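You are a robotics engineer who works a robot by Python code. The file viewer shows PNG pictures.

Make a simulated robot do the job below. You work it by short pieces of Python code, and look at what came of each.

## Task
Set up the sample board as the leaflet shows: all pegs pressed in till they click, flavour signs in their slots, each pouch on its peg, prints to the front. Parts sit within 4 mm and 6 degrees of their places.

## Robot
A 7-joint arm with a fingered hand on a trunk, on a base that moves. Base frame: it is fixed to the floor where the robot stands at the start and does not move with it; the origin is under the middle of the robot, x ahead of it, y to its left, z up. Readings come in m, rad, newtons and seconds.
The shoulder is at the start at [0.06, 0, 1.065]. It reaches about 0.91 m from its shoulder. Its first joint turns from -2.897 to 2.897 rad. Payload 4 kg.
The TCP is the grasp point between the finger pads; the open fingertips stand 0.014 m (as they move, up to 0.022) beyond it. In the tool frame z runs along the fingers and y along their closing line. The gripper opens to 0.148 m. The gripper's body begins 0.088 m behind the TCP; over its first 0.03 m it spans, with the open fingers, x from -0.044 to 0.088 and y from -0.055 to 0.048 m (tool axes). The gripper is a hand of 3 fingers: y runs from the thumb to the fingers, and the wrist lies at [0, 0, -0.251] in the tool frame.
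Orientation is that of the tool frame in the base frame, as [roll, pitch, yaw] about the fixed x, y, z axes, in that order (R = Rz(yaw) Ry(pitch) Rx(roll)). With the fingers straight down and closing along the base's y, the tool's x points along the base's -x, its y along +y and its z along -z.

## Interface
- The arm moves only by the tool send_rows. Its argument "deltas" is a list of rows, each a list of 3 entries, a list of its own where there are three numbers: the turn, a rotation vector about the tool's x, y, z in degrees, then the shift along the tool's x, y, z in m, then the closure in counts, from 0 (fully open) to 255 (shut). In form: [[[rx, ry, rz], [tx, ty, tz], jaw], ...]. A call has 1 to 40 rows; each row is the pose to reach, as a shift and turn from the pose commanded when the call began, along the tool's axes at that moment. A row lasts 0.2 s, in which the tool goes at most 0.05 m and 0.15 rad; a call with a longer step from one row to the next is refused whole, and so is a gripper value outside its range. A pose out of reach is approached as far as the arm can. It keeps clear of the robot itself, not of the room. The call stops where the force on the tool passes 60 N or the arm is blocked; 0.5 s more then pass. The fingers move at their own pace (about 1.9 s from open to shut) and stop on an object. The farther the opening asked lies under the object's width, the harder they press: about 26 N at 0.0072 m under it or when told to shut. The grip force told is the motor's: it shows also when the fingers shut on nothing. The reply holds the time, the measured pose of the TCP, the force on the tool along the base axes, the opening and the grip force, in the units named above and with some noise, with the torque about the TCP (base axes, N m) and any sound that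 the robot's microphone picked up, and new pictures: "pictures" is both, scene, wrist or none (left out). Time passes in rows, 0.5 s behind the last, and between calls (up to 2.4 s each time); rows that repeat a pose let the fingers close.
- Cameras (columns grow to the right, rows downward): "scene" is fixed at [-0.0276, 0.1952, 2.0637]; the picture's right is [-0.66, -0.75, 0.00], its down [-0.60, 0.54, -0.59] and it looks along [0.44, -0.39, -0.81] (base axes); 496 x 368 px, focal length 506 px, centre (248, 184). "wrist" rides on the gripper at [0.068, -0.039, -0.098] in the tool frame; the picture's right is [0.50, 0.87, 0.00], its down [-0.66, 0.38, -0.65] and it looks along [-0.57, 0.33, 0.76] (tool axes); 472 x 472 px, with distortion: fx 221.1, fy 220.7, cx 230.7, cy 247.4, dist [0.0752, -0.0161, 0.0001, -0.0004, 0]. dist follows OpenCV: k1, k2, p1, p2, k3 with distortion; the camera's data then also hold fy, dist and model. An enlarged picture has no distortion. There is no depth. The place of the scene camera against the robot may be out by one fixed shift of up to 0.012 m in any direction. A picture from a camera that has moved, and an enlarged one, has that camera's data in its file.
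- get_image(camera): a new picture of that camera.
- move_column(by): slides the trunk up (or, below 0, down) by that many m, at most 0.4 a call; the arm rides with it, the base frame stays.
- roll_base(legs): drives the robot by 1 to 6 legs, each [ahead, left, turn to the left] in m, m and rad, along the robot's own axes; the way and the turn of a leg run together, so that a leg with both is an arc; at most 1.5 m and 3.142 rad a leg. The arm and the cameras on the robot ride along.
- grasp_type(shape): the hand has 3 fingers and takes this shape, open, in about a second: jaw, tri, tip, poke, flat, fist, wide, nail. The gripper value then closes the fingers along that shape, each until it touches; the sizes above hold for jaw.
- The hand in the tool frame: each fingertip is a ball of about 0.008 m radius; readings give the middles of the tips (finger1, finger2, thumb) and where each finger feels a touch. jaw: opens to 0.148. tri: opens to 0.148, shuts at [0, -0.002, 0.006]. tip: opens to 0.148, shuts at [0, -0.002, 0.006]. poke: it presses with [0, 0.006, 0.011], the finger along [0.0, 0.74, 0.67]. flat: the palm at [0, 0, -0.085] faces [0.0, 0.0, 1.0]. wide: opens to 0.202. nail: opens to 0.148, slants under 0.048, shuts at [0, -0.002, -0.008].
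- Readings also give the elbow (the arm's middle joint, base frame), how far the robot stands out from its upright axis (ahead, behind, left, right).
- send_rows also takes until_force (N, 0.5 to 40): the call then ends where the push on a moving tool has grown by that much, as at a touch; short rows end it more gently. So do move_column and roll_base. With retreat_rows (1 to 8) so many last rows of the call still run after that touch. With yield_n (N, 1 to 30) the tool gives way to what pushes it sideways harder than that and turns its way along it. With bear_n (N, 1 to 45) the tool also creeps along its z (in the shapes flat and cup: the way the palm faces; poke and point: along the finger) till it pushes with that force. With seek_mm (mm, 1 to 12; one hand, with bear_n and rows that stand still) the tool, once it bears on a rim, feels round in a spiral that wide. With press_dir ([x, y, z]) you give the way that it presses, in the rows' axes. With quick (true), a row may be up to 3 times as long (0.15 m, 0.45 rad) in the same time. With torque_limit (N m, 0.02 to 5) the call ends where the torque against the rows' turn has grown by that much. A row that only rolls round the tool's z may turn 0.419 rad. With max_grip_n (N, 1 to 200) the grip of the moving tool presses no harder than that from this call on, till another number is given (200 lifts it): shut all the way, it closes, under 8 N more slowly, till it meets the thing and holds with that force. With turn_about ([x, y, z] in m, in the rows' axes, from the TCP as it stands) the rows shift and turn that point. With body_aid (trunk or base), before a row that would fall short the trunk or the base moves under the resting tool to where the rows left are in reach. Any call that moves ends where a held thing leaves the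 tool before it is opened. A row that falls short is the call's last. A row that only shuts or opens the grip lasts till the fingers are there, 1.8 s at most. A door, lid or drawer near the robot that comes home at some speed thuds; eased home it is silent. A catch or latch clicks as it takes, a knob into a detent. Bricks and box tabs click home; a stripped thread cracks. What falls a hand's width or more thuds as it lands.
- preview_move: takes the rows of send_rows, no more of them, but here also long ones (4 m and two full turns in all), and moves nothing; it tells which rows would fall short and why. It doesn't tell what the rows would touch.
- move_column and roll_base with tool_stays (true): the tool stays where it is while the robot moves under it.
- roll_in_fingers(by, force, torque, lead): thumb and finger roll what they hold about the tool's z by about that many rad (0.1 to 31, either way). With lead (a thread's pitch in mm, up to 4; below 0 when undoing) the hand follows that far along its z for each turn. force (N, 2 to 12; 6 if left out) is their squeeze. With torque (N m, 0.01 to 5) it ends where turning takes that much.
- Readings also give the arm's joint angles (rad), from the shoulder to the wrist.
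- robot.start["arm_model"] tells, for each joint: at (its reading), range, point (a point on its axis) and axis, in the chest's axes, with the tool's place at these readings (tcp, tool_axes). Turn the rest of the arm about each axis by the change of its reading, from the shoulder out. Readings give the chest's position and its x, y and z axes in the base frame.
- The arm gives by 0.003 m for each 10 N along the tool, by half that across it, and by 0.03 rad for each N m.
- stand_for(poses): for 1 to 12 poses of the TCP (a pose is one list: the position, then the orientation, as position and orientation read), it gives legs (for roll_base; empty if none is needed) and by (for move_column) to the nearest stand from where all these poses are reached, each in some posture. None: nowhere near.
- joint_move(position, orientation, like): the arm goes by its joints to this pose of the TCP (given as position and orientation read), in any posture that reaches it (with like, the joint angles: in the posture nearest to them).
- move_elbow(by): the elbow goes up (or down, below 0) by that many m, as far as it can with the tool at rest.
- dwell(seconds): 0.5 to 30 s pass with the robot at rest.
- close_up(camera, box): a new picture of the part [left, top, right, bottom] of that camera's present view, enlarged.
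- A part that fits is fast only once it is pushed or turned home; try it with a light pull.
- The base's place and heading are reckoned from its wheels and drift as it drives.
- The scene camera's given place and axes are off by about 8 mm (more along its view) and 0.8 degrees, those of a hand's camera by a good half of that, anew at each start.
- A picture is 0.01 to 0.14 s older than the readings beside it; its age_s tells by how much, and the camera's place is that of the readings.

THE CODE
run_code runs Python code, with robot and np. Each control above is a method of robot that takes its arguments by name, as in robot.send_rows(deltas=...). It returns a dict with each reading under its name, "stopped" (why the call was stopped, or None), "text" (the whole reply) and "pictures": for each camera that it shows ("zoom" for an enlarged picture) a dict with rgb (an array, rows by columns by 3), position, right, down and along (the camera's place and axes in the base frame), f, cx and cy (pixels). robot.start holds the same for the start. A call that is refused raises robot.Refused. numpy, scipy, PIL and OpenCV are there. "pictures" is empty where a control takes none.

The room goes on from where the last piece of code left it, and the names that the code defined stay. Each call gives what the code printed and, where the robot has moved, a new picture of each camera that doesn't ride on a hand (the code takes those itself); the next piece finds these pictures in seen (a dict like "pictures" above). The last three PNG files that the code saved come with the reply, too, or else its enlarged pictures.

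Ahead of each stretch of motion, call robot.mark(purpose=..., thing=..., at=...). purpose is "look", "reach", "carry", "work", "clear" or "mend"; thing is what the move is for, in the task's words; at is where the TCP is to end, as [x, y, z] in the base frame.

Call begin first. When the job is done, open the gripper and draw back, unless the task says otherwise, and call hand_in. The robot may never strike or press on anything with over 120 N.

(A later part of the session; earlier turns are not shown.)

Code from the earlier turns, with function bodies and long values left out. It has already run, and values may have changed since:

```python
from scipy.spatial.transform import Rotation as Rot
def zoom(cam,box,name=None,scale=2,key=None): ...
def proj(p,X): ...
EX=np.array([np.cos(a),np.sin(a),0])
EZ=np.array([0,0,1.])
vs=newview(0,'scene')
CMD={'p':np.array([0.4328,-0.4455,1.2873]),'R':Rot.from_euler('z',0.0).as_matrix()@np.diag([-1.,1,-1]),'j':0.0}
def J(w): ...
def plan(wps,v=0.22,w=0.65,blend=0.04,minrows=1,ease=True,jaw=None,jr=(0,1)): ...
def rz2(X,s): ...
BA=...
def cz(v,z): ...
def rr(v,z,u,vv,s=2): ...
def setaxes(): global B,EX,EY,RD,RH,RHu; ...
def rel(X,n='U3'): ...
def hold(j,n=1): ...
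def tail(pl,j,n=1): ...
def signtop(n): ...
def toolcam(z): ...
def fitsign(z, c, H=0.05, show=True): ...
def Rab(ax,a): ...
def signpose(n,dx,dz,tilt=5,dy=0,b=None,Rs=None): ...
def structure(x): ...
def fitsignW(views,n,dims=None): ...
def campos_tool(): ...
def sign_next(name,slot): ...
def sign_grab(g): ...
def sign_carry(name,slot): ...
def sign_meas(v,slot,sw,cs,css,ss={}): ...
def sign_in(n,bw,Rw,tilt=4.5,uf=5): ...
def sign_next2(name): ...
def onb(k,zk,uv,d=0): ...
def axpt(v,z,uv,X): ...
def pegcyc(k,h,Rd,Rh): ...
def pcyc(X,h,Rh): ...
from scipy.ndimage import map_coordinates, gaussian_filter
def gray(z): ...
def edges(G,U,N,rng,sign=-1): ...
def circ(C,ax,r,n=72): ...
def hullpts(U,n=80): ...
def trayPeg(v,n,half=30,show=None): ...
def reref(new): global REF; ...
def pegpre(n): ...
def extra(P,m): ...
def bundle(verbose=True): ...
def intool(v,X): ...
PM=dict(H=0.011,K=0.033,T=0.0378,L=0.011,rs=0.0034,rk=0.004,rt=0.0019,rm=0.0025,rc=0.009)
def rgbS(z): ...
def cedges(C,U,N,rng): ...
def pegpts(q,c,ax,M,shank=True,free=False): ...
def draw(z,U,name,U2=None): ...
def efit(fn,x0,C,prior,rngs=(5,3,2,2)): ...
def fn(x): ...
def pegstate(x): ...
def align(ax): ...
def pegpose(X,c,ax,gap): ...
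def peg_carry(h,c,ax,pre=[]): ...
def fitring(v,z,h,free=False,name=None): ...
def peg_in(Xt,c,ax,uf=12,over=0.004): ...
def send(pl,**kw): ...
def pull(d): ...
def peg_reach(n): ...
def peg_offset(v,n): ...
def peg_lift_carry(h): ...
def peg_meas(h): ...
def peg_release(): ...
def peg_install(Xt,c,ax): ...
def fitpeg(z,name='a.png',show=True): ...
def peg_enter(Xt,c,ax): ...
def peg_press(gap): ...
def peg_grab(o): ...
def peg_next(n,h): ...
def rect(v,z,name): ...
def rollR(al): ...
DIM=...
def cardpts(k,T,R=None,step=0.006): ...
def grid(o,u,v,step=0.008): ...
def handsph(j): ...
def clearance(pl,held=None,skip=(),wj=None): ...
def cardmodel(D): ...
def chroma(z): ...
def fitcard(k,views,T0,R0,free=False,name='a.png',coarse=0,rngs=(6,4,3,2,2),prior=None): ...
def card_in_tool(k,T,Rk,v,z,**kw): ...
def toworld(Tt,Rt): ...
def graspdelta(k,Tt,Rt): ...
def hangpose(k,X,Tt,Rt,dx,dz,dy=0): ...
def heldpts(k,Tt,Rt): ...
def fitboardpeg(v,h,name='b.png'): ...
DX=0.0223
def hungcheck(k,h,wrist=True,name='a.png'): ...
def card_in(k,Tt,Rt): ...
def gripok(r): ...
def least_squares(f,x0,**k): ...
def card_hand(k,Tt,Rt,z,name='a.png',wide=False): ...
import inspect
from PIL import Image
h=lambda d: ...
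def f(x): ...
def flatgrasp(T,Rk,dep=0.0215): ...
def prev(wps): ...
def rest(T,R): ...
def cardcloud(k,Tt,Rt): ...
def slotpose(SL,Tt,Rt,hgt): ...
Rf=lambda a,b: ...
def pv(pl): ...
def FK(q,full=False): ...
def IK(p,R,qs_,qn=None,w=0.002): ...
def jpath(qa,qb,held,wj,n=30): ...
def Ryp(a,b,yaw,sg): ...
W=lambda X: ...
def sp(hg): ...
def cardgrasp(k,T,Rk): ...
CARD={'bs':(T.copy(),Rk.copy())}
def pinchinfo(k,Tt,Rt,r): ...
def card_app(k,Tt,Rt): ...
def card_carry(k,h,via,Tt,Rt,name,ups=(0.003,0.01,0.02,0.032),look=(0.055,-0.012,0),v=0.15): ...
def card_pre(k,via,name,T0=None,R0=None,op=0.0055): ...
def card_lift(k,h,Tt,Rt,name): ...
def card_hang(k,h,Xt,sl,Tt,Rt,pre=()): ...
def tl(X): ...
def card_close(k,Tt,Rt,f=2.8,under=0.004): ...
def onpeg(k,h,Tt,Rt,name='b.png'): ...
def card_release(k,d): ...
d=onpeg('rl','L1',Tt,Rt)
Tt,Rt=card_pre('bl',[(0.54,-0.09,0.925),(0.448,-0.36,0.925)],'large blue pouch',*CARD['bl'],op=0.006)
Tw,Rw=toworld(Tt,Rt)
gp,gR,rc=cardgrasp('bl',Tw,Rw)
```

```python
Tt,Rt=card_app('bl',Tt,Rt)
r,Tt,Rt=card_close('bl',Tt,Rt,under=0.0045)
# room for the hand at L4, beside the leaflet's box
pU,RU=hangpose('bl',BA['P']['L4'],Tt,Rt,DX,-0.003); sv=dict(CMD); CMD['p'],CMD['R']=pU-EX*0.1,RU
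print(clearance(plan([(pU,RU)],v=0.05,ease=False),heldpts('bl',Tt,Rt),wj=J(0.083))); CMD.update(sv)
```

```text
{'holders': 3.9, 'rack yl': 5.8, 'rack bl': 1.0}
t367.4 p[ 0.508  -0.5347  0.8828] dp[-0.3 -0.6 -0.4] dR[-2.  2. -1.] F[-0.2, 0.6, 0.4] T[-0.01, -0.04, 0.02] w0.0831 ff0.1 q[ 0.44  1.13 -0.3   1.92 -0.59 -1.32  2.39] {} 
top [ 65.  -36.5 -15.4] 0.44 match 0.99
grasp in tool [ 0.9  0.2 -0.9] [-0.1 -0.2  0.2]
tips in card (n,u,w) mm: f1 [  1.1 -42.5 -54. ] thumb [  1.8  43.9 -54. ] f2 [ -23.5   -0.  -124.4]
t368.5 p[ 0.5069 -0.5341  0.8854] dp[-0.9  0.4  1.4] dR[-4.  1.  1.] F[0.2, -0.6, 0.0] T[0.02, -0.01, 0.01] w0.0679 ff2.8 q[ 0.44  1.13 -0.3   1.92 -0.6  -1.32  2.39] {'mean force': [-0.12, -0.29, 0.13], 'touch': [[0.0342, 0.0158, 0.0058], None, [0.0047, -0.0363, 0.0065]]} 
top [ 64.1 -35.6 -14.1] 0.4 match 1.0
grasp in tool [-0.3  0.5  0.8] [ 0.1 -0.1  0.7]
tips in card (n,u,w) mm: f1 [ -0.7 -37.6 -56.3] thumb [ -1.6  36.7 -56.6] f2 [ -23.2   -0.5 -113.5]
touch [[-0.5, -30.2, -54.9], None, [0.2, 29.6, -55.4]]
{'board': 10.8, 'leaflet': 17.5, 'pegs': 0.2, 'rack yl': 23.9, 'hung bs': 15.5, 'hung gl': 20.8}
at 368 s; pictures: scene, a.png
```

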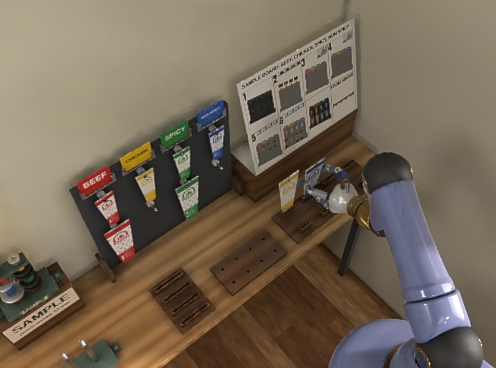

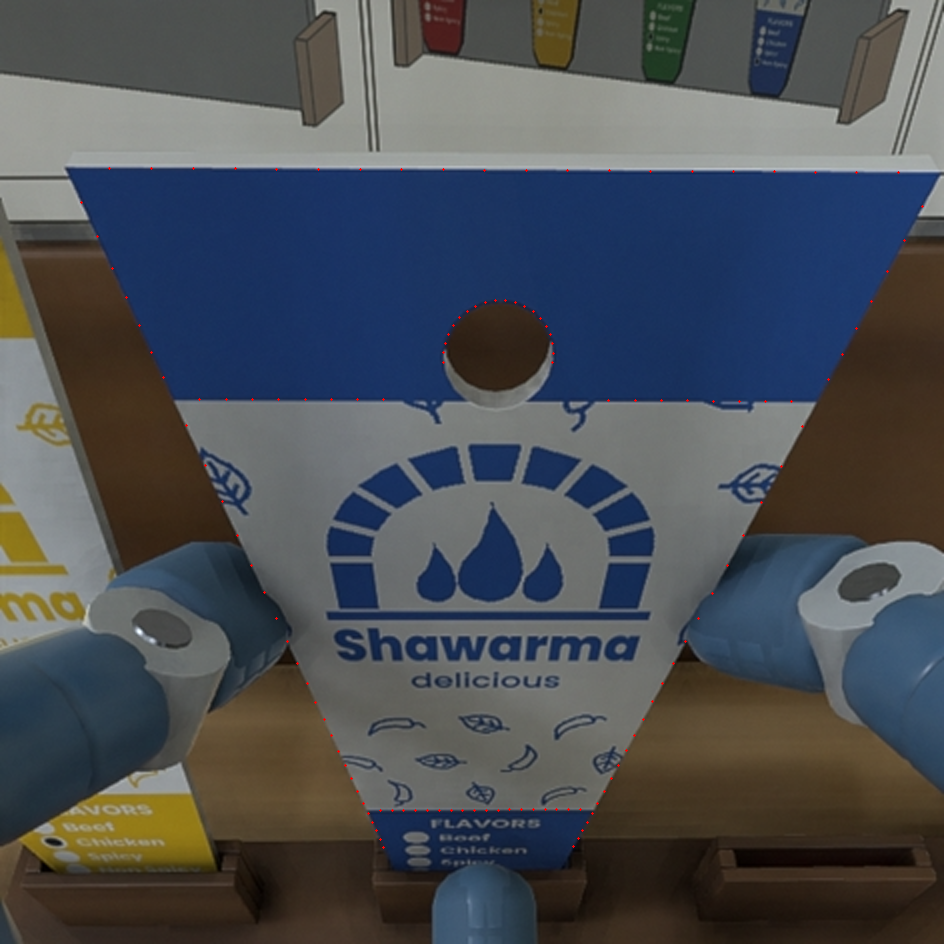

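```python
Tt,Rt=card_lift('bl','L4',Tt,Rt,'large blue pouch')
```

```text
t369.8 p[ 0.5062 -0.5341  0.901 ] dp[-0.5  0.5  0. ] dR[-4.  1.  1.] F[0.4, -0.8, 0.1] T[-0.01, -0.02, 0.0] w0.0673 ff2.3 q[ 0.44  1.08 -0.31  1.95 -0.61 -1.3   2.4 ] {'touch': [[0.0334, 0.0163, 0.0052], None, [0.0043, -0.0367, 0.005]]} 
top [ 64.1 -35.5 -14.3] 0.49 match 1.0
grasp in tool [-0.4  0.6  0.2] [ 0.3 -0.5  0.6]
tips in card (n,u,w) mm: f1 [ -0.8 -35.3 -56.3] thumb [ -0.9  36.7 -56.7] f2 [ -21.5   -0.1 -110.6]
touch [[-1.1, -30.3, -55.5], None, [-0.6, 30.2, -55.1]]
moved in grip [-0.2 -0.1  0. ] [0.1 0.3 0.4]
at 370 s; pictures: scene, a.png
```

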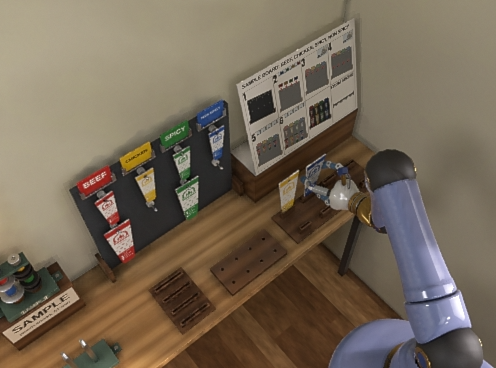

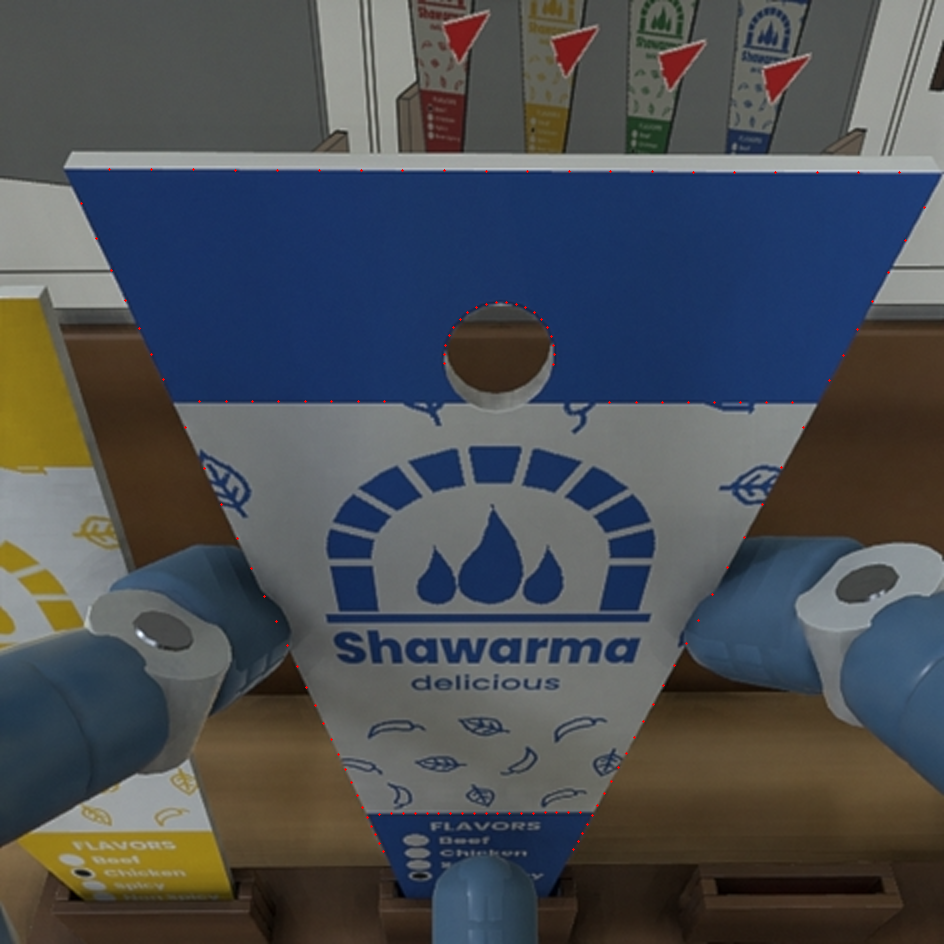

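```python
Tt,Rt,Xt,sl=card_carry('bl','L4',[(0.452,-0.53,0.94),(0.468,-0.31,0.935)],Tt,Rt,'large blue pouch',ups=(0.004,0.014),look=(0.055,-0.013,0),v=0.15)
```

```text
19 {'leaflet': 23.6, 'table': 15.8, 'tray': 23.9, 'pegs': 16.2, 'holders': 5.4, 'rack yl': 11.8}
t374.1 p[ 0.6432 -0.3295  0.8935] dp[-1.8 -0.4 -0.4] dR[ 2.  1. -1.] F[0.5, -0.6, 0.6] T[-0.02, -0.02, 0.0] w0.0666 ff0.5 q[ 0.06  1.09 -0.07  1.76 -0.07 -0.94  2.17] {'touch': [[0.0355, 0.0155, 0.0058], None, [0.0038, -0.0354, 0.0065]]} 
top [ 64.4 -35.8 -14.1] 0.6 match 0.98
grasp in tool [0.4 1.  0.7] [ 0.3 -0.2  0. ]
tips in card (n,u,w) mm: f1 [ -1.1 -36.6 -56.7] thumb [ -1.4  37.2 -56.7] f2 [ -21.     0.6 -113.7]
touch [[-0.4, -30.2, -54.4], None, [-0.1, 29.8, -56.7]]
peg L4 [ -0.5   1.    1.2  11.9 -12.5] res 0.66 in tool [ 79.2 -44.1  40.3]
at 374 s; pictures: scene, a.png, b.png
```

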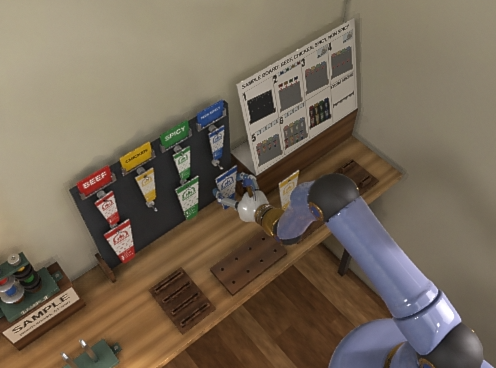

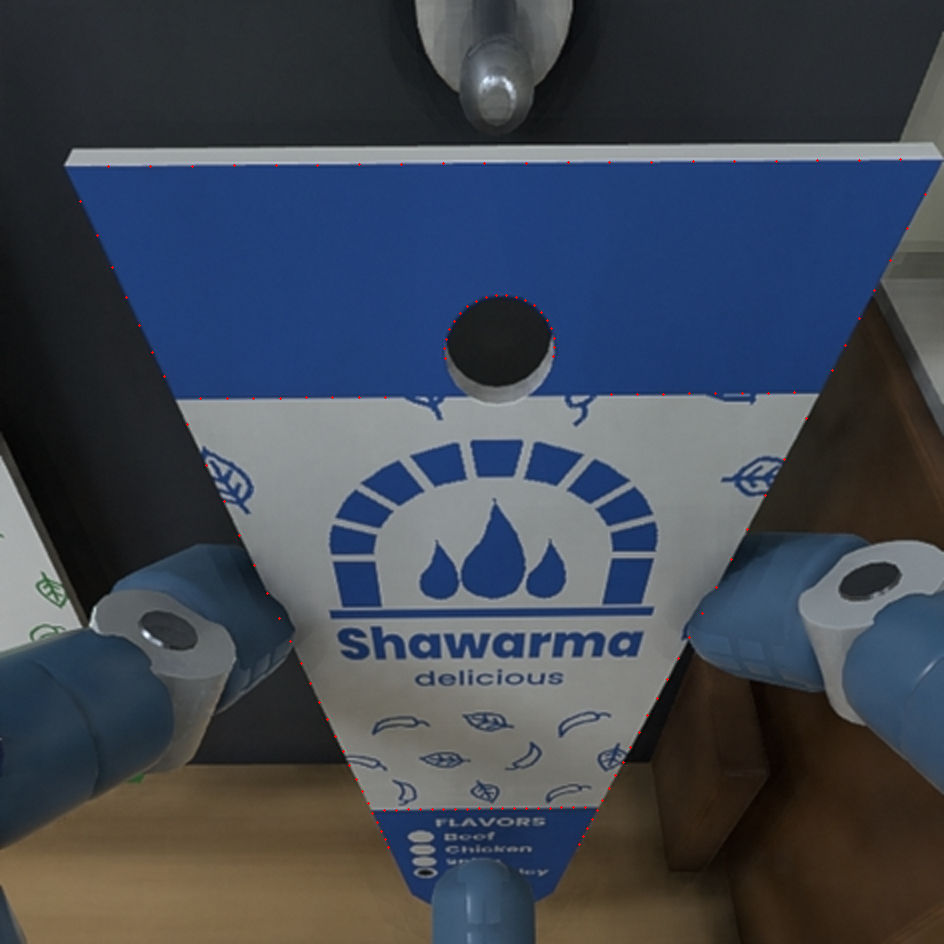

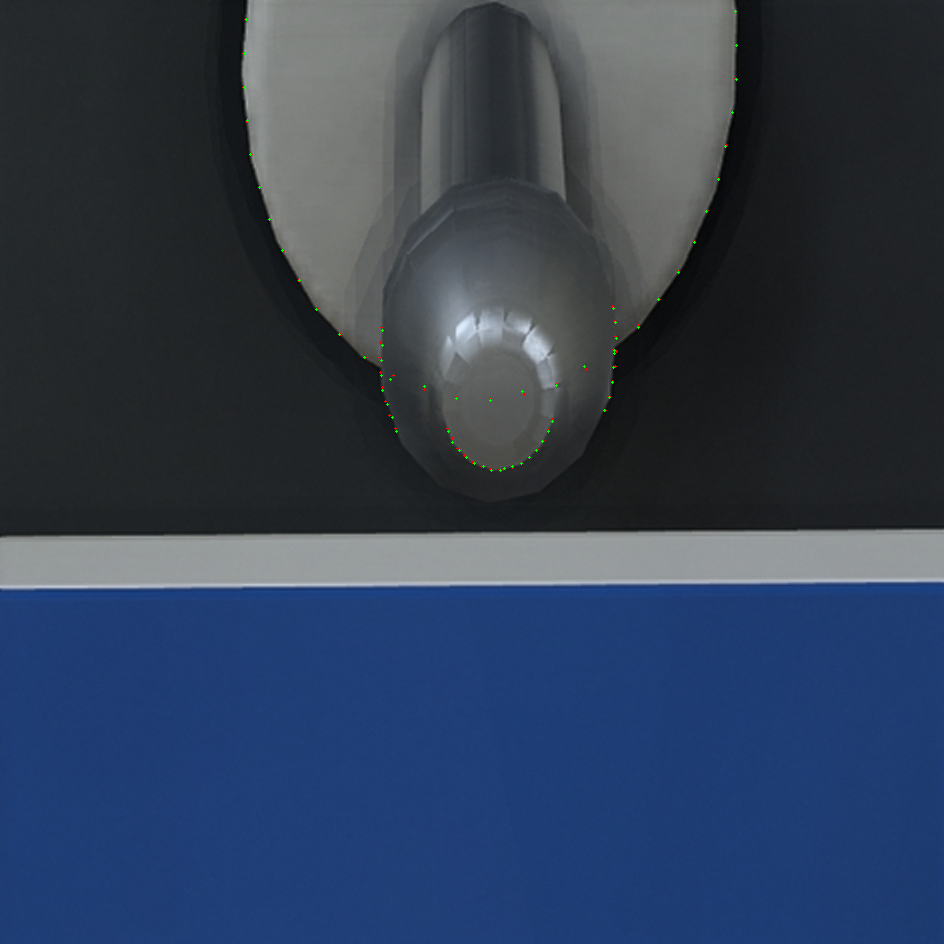

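```python
Tt,Rt,d=card_hang('bl','L4',Xt,sl,Tt,Rt)
```

```text
{'board': 12.3, 'leaflet': 19.6}
t376.3 p[ 0.6761 -0.3309  0.9045] dp[-0.7 -1.3 -0.1] dR[-6.  2.  2.] F[-0.3, -0.3, 0.3] T[0.0, -0.02, -0.05] w0.0666 ff0.6 q[ 0.07  1.1  -0.06  1.65 -0.08 -0.82  2.17] {'touch': [[0.0341, 0.0165, 0.0065], None, [0.0035, -0.0353, 0.0057]]} 
left [-0.4  0.5  0.2]
top [ 64.5 -36.2 -14.2] 0.38 match 1.0
grasp in tool [0.4 0.6 0.4] [-0.2 -0.1  0.2]
tips in card (n,u,w) mm: f1 [ -0.6 -36.8 -57. ] thumb [ -1.6  37.  -56.9] f2 [ -21.2    1.4 -114.1]
touch [[0.1, -30.5, -56.5], None, [-1.0, 29.6, -56.9]]
moved in grip [-0.   0.3  0.2] [-0.1  0.1 -0.5]
peg [ 0.8 -0.4  0.1 10.8 -6.7] hole from peg base [-21.1  -0.4  -2.5] from BA [-20.3  -0.8  -2.4]
at 376 s; pictures: scene, a.png, b.png
```

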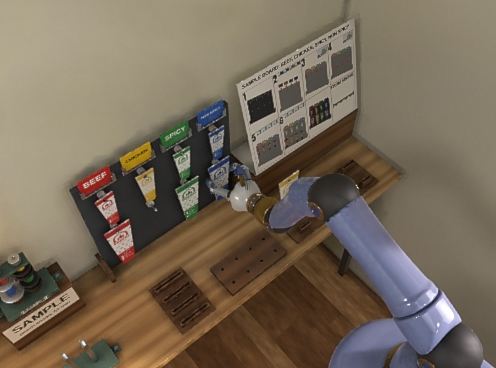

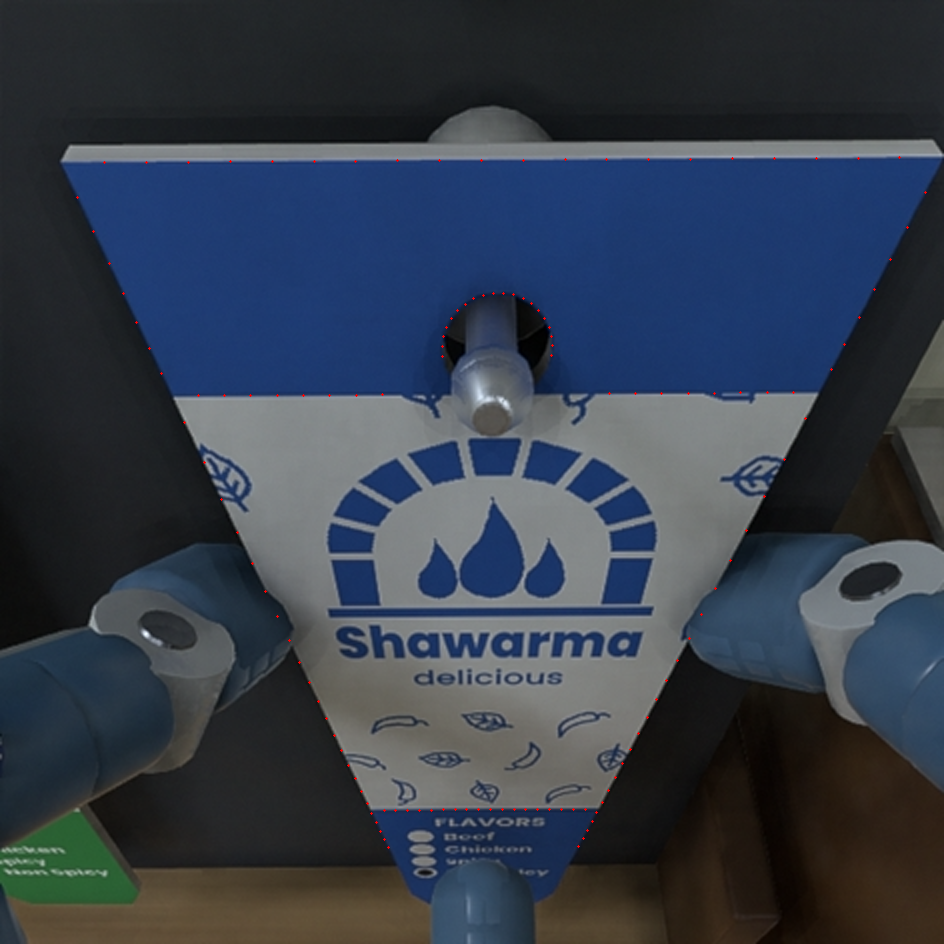

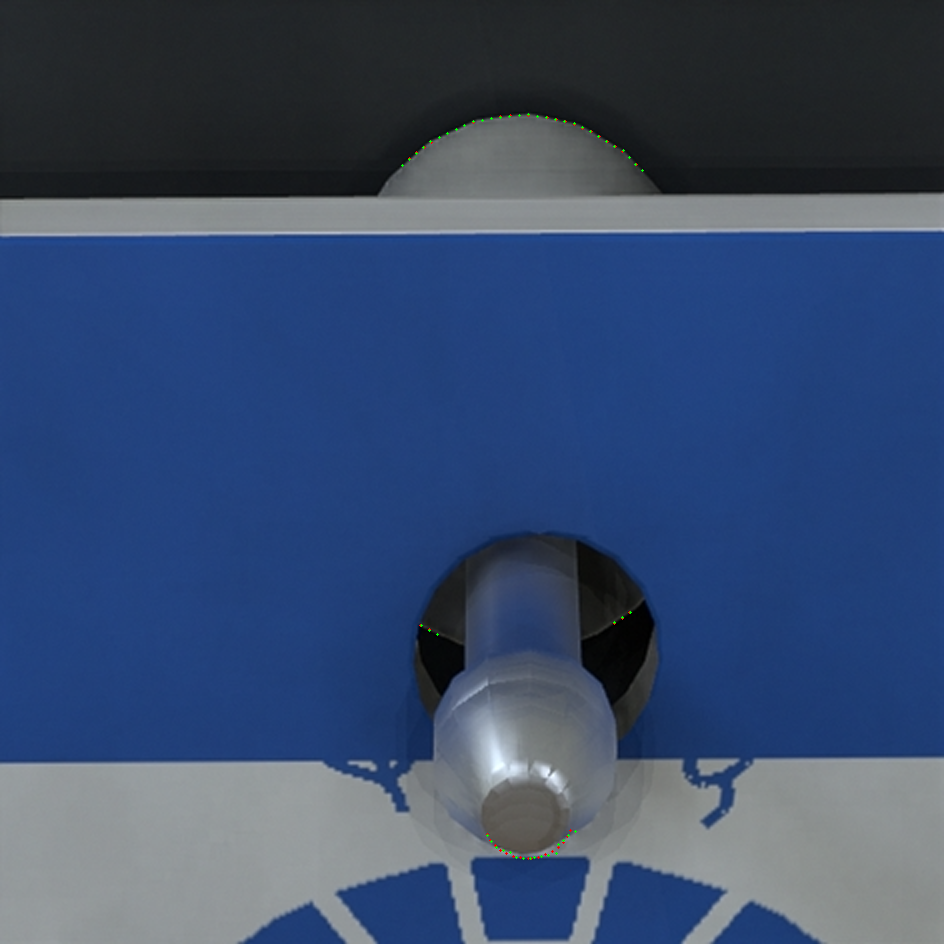

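```python
r=card_release('bl',np.array([-DX,0,-0.0026])); T,Rk=hungcheck('bl','L4')
```

```text
t378.8 p[ 0.6267 -0.3279  0.9042] dp[-0.5  0.3 -0.2] dR[-4.  3.  2.] F[-0.8, -0.5, -1.0] T[0.0, 0.03, -0.01] w0.0826 ff0.1 q[ 0.06  1.03 -0.07  1.85 -0.08 -0.97  2.17] {} 
hung bl hole [-20.3  -0.7  -2.3] rot deg [ 0.7 -1.1 -0.2] 0.31
at 379 s; pictures: scene, a.png
```

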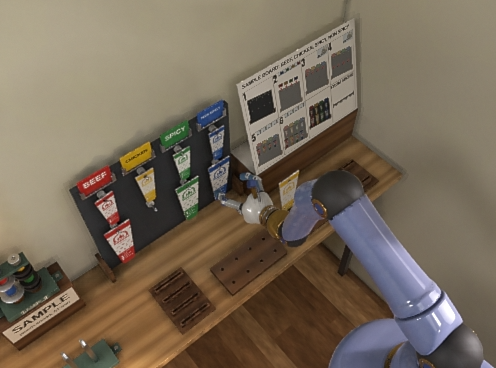

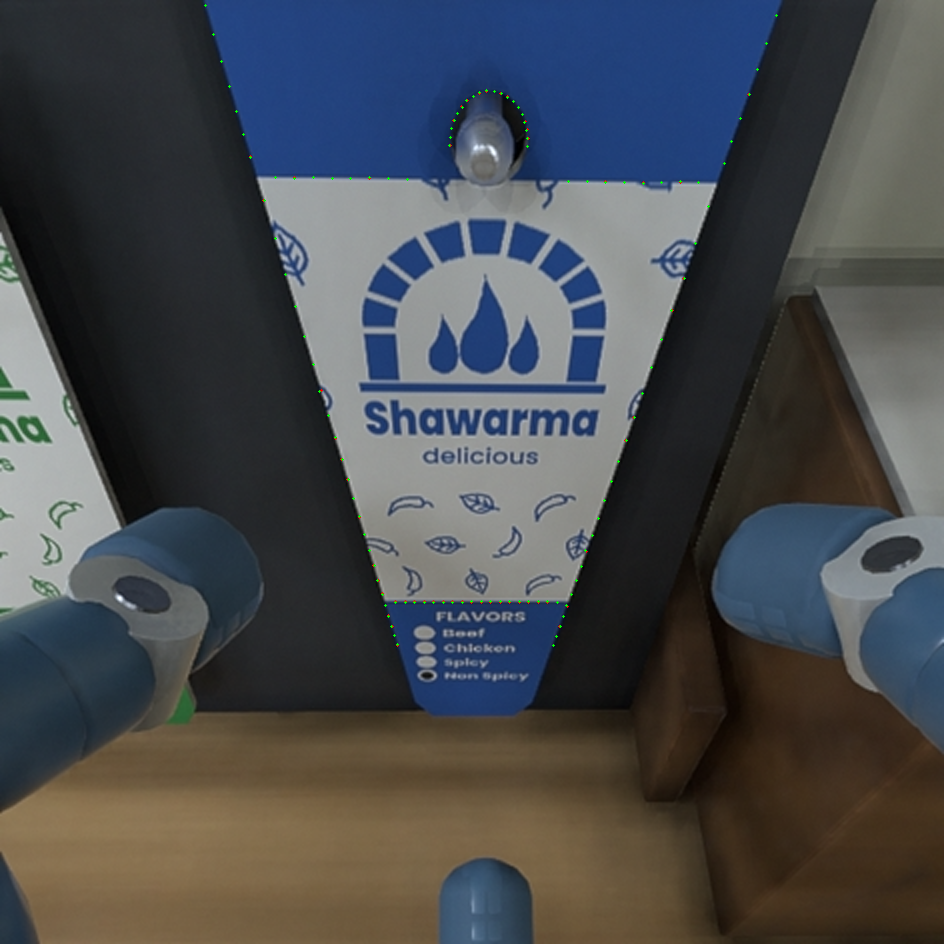

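```python
print(PM)
PEG={'rs':'U1','ys':'U2','gs':'U3','bs':'U4','rl':'L1','gl':'L3','bl':'L4'}
ims=[]
for k,hn in PEG.items():
    u=proj(vs['pic'],BA['P'][hn]-EX*0.018); z=zoom('scene',[round(u[0])-16,round(u[1])-12,round(u[0])+16,round(u[1])+12]); ims.append(z['rgb'])
ims.append(ims[0]*0)
Image.fromarray(np.vstack([np.hstack(ims[:4]),np.hstack(ims[4:])])).save('b.png')
```

```text
{'H': np.float64(0.01165406142391001), 'K': np.float64(0.03362841489421287), 'T': np.float64(0.0367801344482378), 'L': 0.0113, 'rs': 0.004, 'rk': np.float64(0.0037833783599520443), 'rt': np.float64(0.0017634114579001454), 'rm': np.float64(0.0024955785876503104), 'rc': 0.009}
at 379 s; pictures: b.png
```

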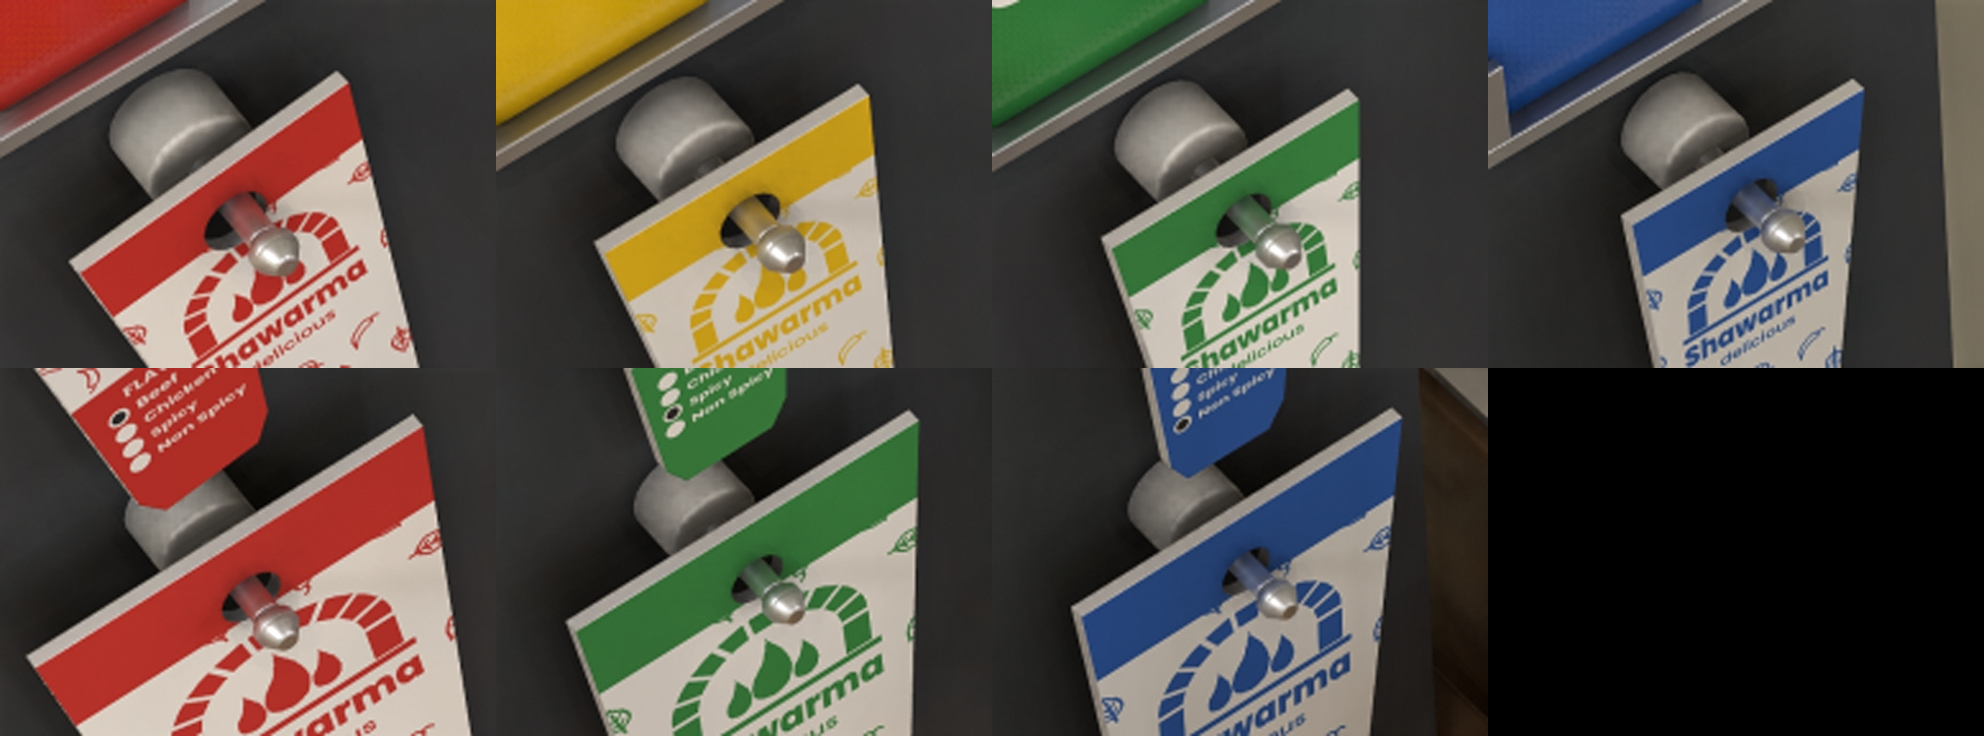

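```python
def scenecheck(keys):
    ims=[]
    for k in keys:
        hn=PEG[k]; X0=BA['P'][hn]; D=DIM[k[1]]
        u=proj(vs['pic'],X0-EX*0.018); z=zoom('scene',[round(u[0])-16,round(u[1])-12,round(u[0])+16,round(u[1])+12]); q=cz(vs,z); C=rgbS(z)
        # collar outline against the dark board (the part away from the pouch) fixes the peg's foot
        def hull(x):
            c=X0+B@np.r_[0,x[0],x[1]]; return hullpts(proj(q,np.r_[circ(c-EX*0.0001,-EX,0.009),circ(c-EX*0.011,-EX,0.009)]),120)
        Q,N=hull([0,0]); dirv=proj(q,X0-EX*0.03)-proj(q,X0); dirv/=np.linalg.norm(dirv); G=gray(z); f=lambda Q:map_coordinates(G,[Q[...,1]-.5,Q[...,0]-.5],order=1)
        vis=(N@dirv<0.25)&((N[:,0]<-0.3)|(N[:,0]>0.72)|(k[1]=='s'))
        g=[(a,b) for a in np.arange(-3,3.1,0.5)*1e-3 for b in np.arange(-3,3.1,0.5)*1e-3]
        def sc(x):
            Q,N=hull(x); return (f(Q[vis]-1.5*N[vis])-f(Q[vis]+1.5*N[vis])).clip(-20,20).sum()
        x0=np.array(max(g,key=sc))
        x,s,E,_=efit(lambda x:(hull(x)[0][vis],hull(x)[1][vis],None),x0,C,lambda y:y/0.005,rngs=(3,2)); Xp=X0+B@np.r_[0,x]
        T0=X0-EX*(DX+0.0016)+EZ*(D['hd']-0.003); uc=proj(vs['pic'],T0-EZ*D['H']*0.35); hb=30 if k[1]=='s' else 38
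        z2=zoom('scene',[uc[0]-hb*4/3,uc[1]-hb,uc[0]+hb*4/3,uc[1]+hb]); q2=cz(vs,z2)
        hz=lambda T,R:np.r_[((T+R@np.array([0.0016,0,-D['hd']])-Xp)[2]+0.003)/0.00005]
        T,Rk,res_=fitcard(k,[(q2,z2)],T0,B,coarse=20,name=None); hole=T+Rk@np.array([0.0016,0,-D['hd']])
        o=q2['position']; t=(Xp[2]-0.003-o[2])/(hole[2]-o[2]); hole=o+(hole-o)*t
        cen=hole+Rk@np.array([0,0,D['hd']-D['H']/2]); nom=Xp-EX*DX+EZ*(D['hd']-D['H']/2-0.003)
        print(k,'foot',np.round(x*1000,1),'hole',np.round((hole-Xp)@B*1000,1),'rot',np.round(np.degrees(Rot.from_matrix(B.T@Rk).as_rotvec()),1),'centre error',np.round((cen-nom)@B*1000,1),res_)
        im=z['rgb'].copy()
        for p in hull(x)[0][vis]: im[int(p[1])-1:int(p[1])+1,int(p[0])-1:int(p[0])+1]=(0,255,0)
        ims.append(im)
    while len(ims)<8: ims.append(ims[0]*0)
    Image.fromarray(np.vstack([np.hstack(ims[:4]),np.hstack(ims[4:])])).save('b.png')
scenecheck(list(PEG))
```

```text
rs foot [-0.1 -0. ] hole [-20.4   1.1  -3. ] rot [-1.8 -0.5  4.2] centre error [ 2.4 -0.2  0. ] 0.41
ys foot [-0.1  0.2] hole [-21.2  -0.2  -3. ] rot [-0.1 -0.8 -0.3] centre error [ 1.7 -0.2  0. ] 0.54
gs foot [-0.1 -0.4] hole [-21.4   0.   -3. ] rot [-0.3 -1.5 -0.2] centre error [ 2.1 -0.2  0. ] 0.52
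bs foot [ 0.1 -0.3] hole [-21.5  -0.6  -3. ] rot [ 0.8 -0.8 -0.1] centre error [1.4 0.  0. ] 0.36
rl foot [ 0.1 -0.2] hole [-21.5  -0.2  -3. ] rot [ 0.4 -0.3 -0.2] centre error [1.1 0.2 0. ] 0.32
gl foot [0.3 0.1] hole [-22.2   0.1  -3. ] rot [ 0.3 -1.  -0.6] centre error [1.3 0.5 0. ] 0.54
bl foot [ 0.4 -0.1] hole [-21.1  -0.3  -3. ] rot [ 0.8 -0.9 -0. ] centre error [2.3 0.7 0. ] 0.55
at 379 s; pictures: b.png
```

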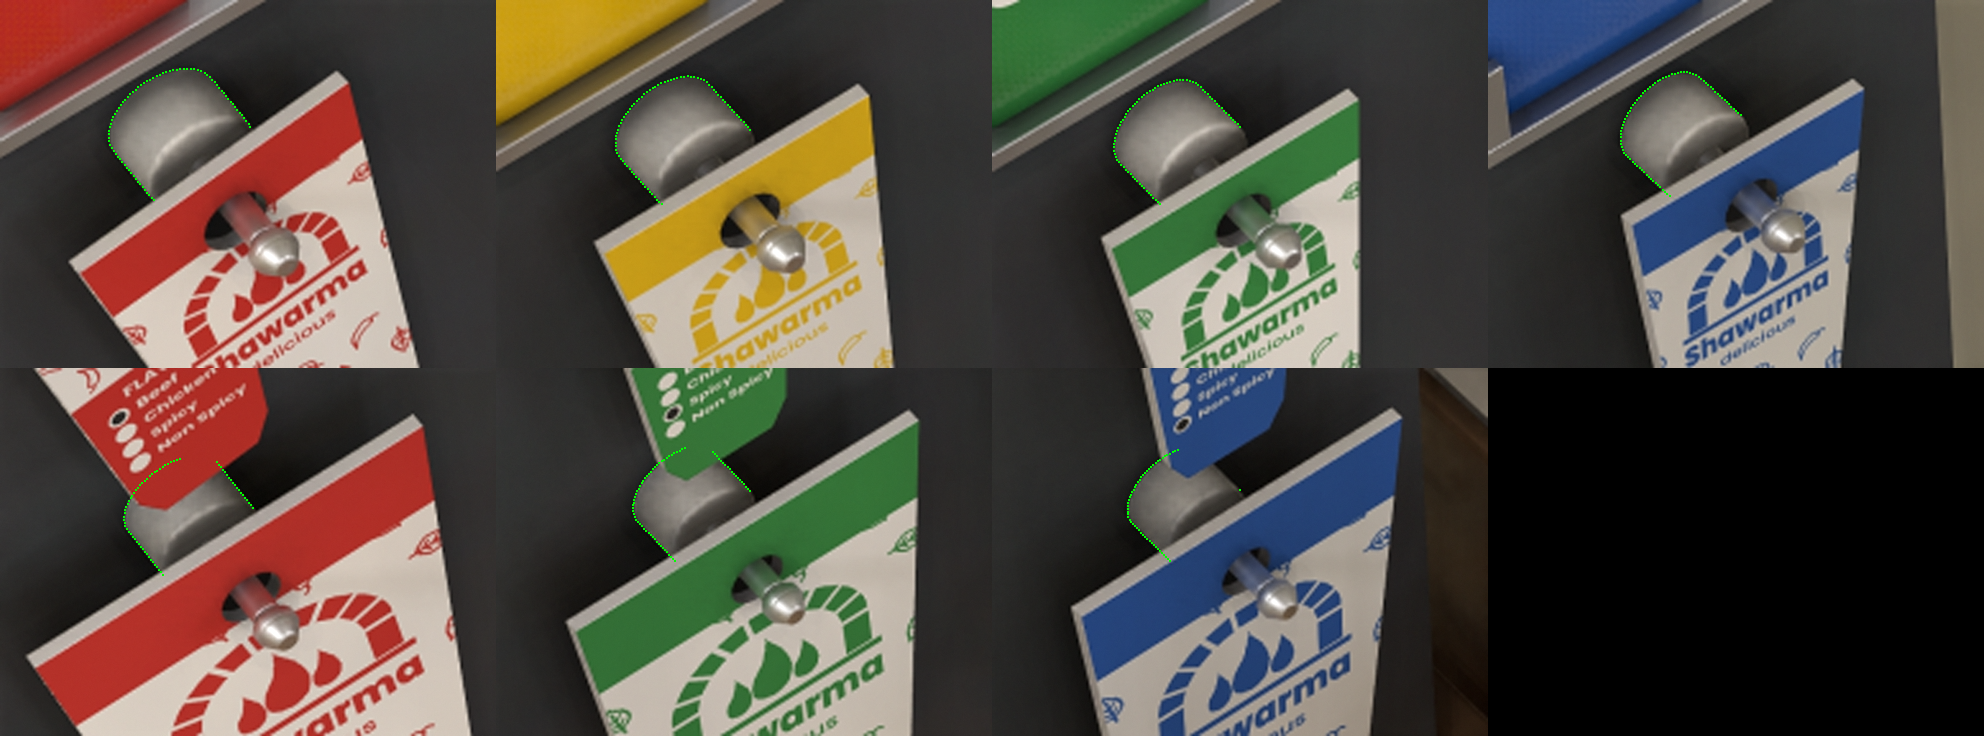

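```python
Tt,Rt=card_pre('yl',[(0.465,-0.32,0.92)],'large yellow pouch',*CARD['yl'],op=0.006)
Tw,Rw=toworld(Tt,Rt); gp,gR,rc=cardgrasp('yl',Tw,Rw); print(clearance(plan([(gp,gR)],v=0.025,ease=False)))
```

```text
10 {'leaflet': 22.4, 'holders': 15.3, 'rack yl': 23.4}
t381.3 p[ 0.474  -0.4469  0.8876] dp[-0.1 -0.2 -1.7] dR[-0.  2. -2.] F[-0.3, -0.3, 0.4] T[-0.03, 0.0, -0.02] w0.0826 ff0.0 q[ 0.31  1.   -0.25  2.21 -0.47 -1.31  2.28] {} 
res 0.36
grasp in tool [11.6 -6.5 43.4] [ 0.2  0.7 -0.4]
{'holders': 10.0, 'rack yl': 2.4}
at 381 s; pictures: scene, a.png
```

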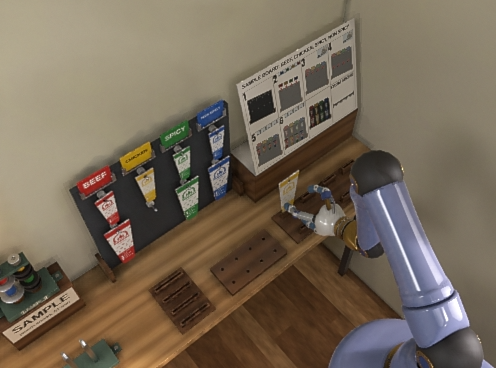

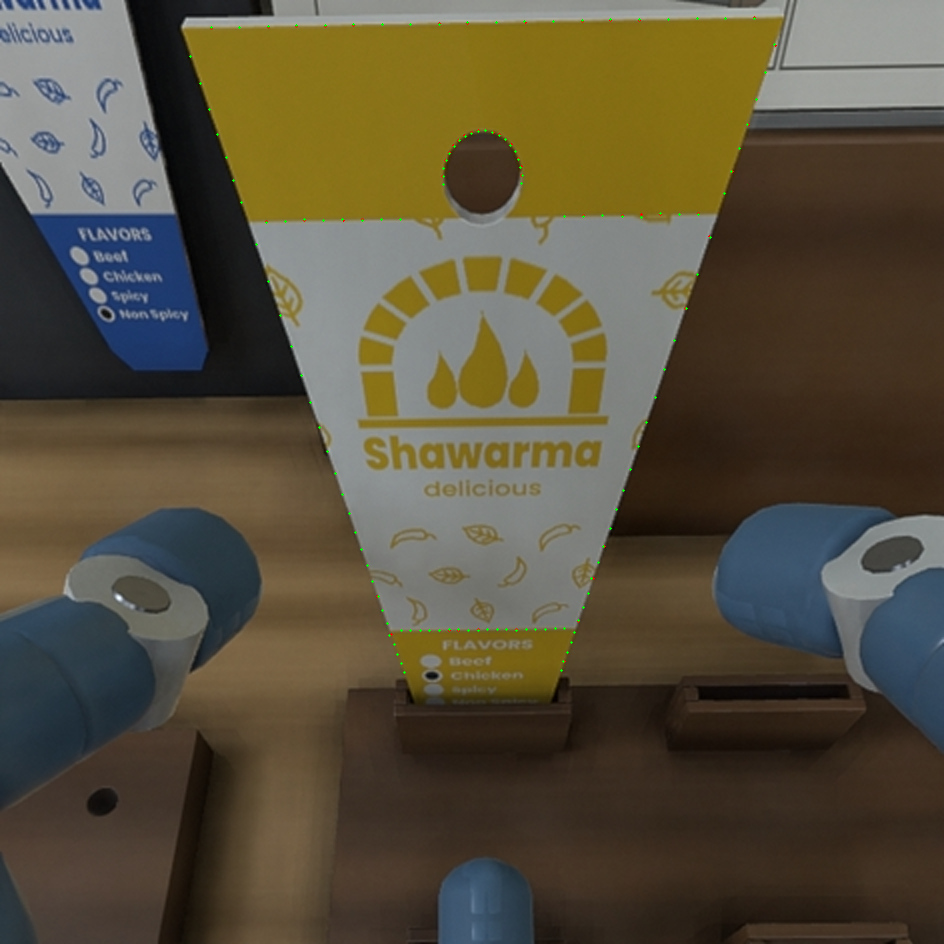

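```python
Tt,Rt=card_app('yl',Tt,Rt)
r,Tt,Rt=card_close('yl',Tt,Rt,f=2.5,under=0.0042)
```

```text
{'holders': 10.1, 'rack yl': 2.4}
t383.8 p[ 0.5185 -0.4474  0.8839] dp[-0.9  1.3 -0.7] dR[ 0.  6. -1.] F[0.1, 0.4, 0.4] T[-0.02, -0.01, 0.01] w0.0826 ff0.1 q[ 0.29  1.02 -0.21  2.07 -0.44 -1.2   2.3 ] {} 
top [ 64.5 -36.4 -14.5] 0.37 match 1.0
grasp in tool [0.6 0.5 0.5] [ 0.   0.1 -0. ]
tips in card (n,u,w) mm: f1 [  0.2 -41.9 -53.9] thumb [  0.5  44.7 -52.9] f2 [ -24.4    0.  -122.9]
t385.5 p[ 0.5183 -0.4486  0.8832] dp[-1.4  0.9 -1.3] dR[ 0.  6. -1.] F[0.5, 0.1, 0.3] T[0.0, 0.0, -0.01] w0.0670 ff0.3 q[ 0.3   1.03 -0.21  2.07 -0.44 -1.2   2.3 ] {'mean force': [0.04, 0.09, 0.44], 'touch': [[0.035, 0.0159, 0.0045], None, [0.0043, -0.0363, 0.0063]]} 
top [ 64.5 -35.8 -17. ] 0.36 match 1.0
grasp in tool [ 0.4  0.2 -1. ] [0.5 0.7 0.7]
tips in card (n,u,w) mm: f1 [  0.9 -36.7 -57.2] thumb [  0.5  36.9 -57.7] f2 [ -21.2   -1.1 -113.4]
touch [[0.2, -30.6, -55.3], None, [1.5, 29.9, -57.1]]
at 385 s; pictures: scene, a.png
```

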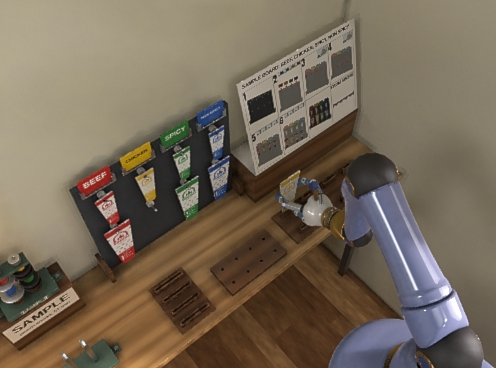

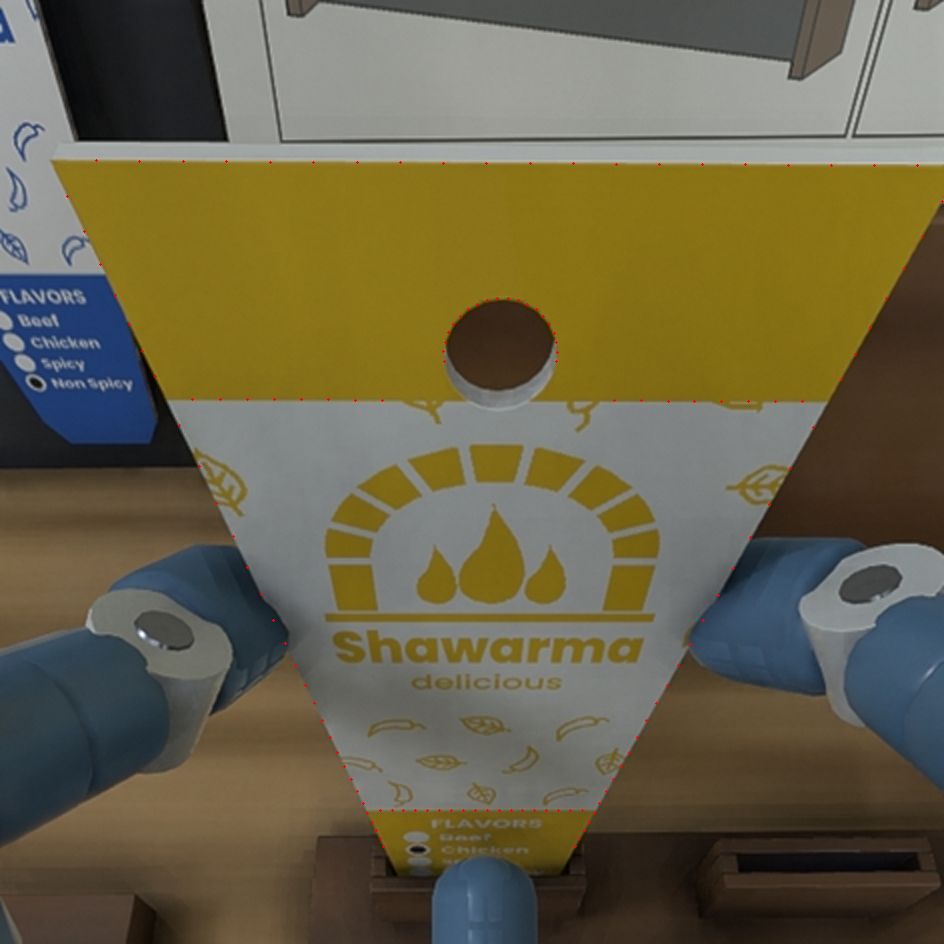

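```python
Tt,Rt,Xt,sl=card_carry('yl','L2',[(0.525,-0.385,0.942),(0.56,-0.17,0.93)],Tt,Rt,'large yellow pouch',ups=(0.002,0.008,0.018,0.031),look=(0.055,-0.013,0),v=0.15)
```

```text
20 {'table': 15.7, 'signrack': 14.2, 'pegs': 16.2, 'holders': 6.2}
t390.1 p[ 0.6559 -0.1138  0.8917] dp[ 1.9 -0.8 -1. ] dR[ 2.  5. -3.] F[-1.0, 0.6, -0.2] T[0.02, 0.02, -0.02] w0.0667 ff1.1 q[-0.33  1.13  0.03  1.61  0.51 -0.84  1.85] {'touch': [[0.0333, 0.0161, 0.0058], None, [0.0052, -0.0361, 0.0058]]} 
top [ 64.7 -35.9 -17. ] 0.33 match 1.0
grasp in tool [ 0.8  0.3 -0.3] [0.9 1.1 0.4]
tips in card (n,u,w) mm: f1 [  0.2 -36.6 -57.5] thumb [  0.1  37.  -57.8] f2 [ -21.8   -0.5 -115. ]
touch [[0.2, -29.9, -57.6], None, [0.9, 29.4, -56.5]]
peg L2 [ 0.7  0.1 -0.3  1.2 -1.6] res 0.63 in tool [ 81. -45.  35.]
at 390 s; pictures: scene, a.png, b.png
```

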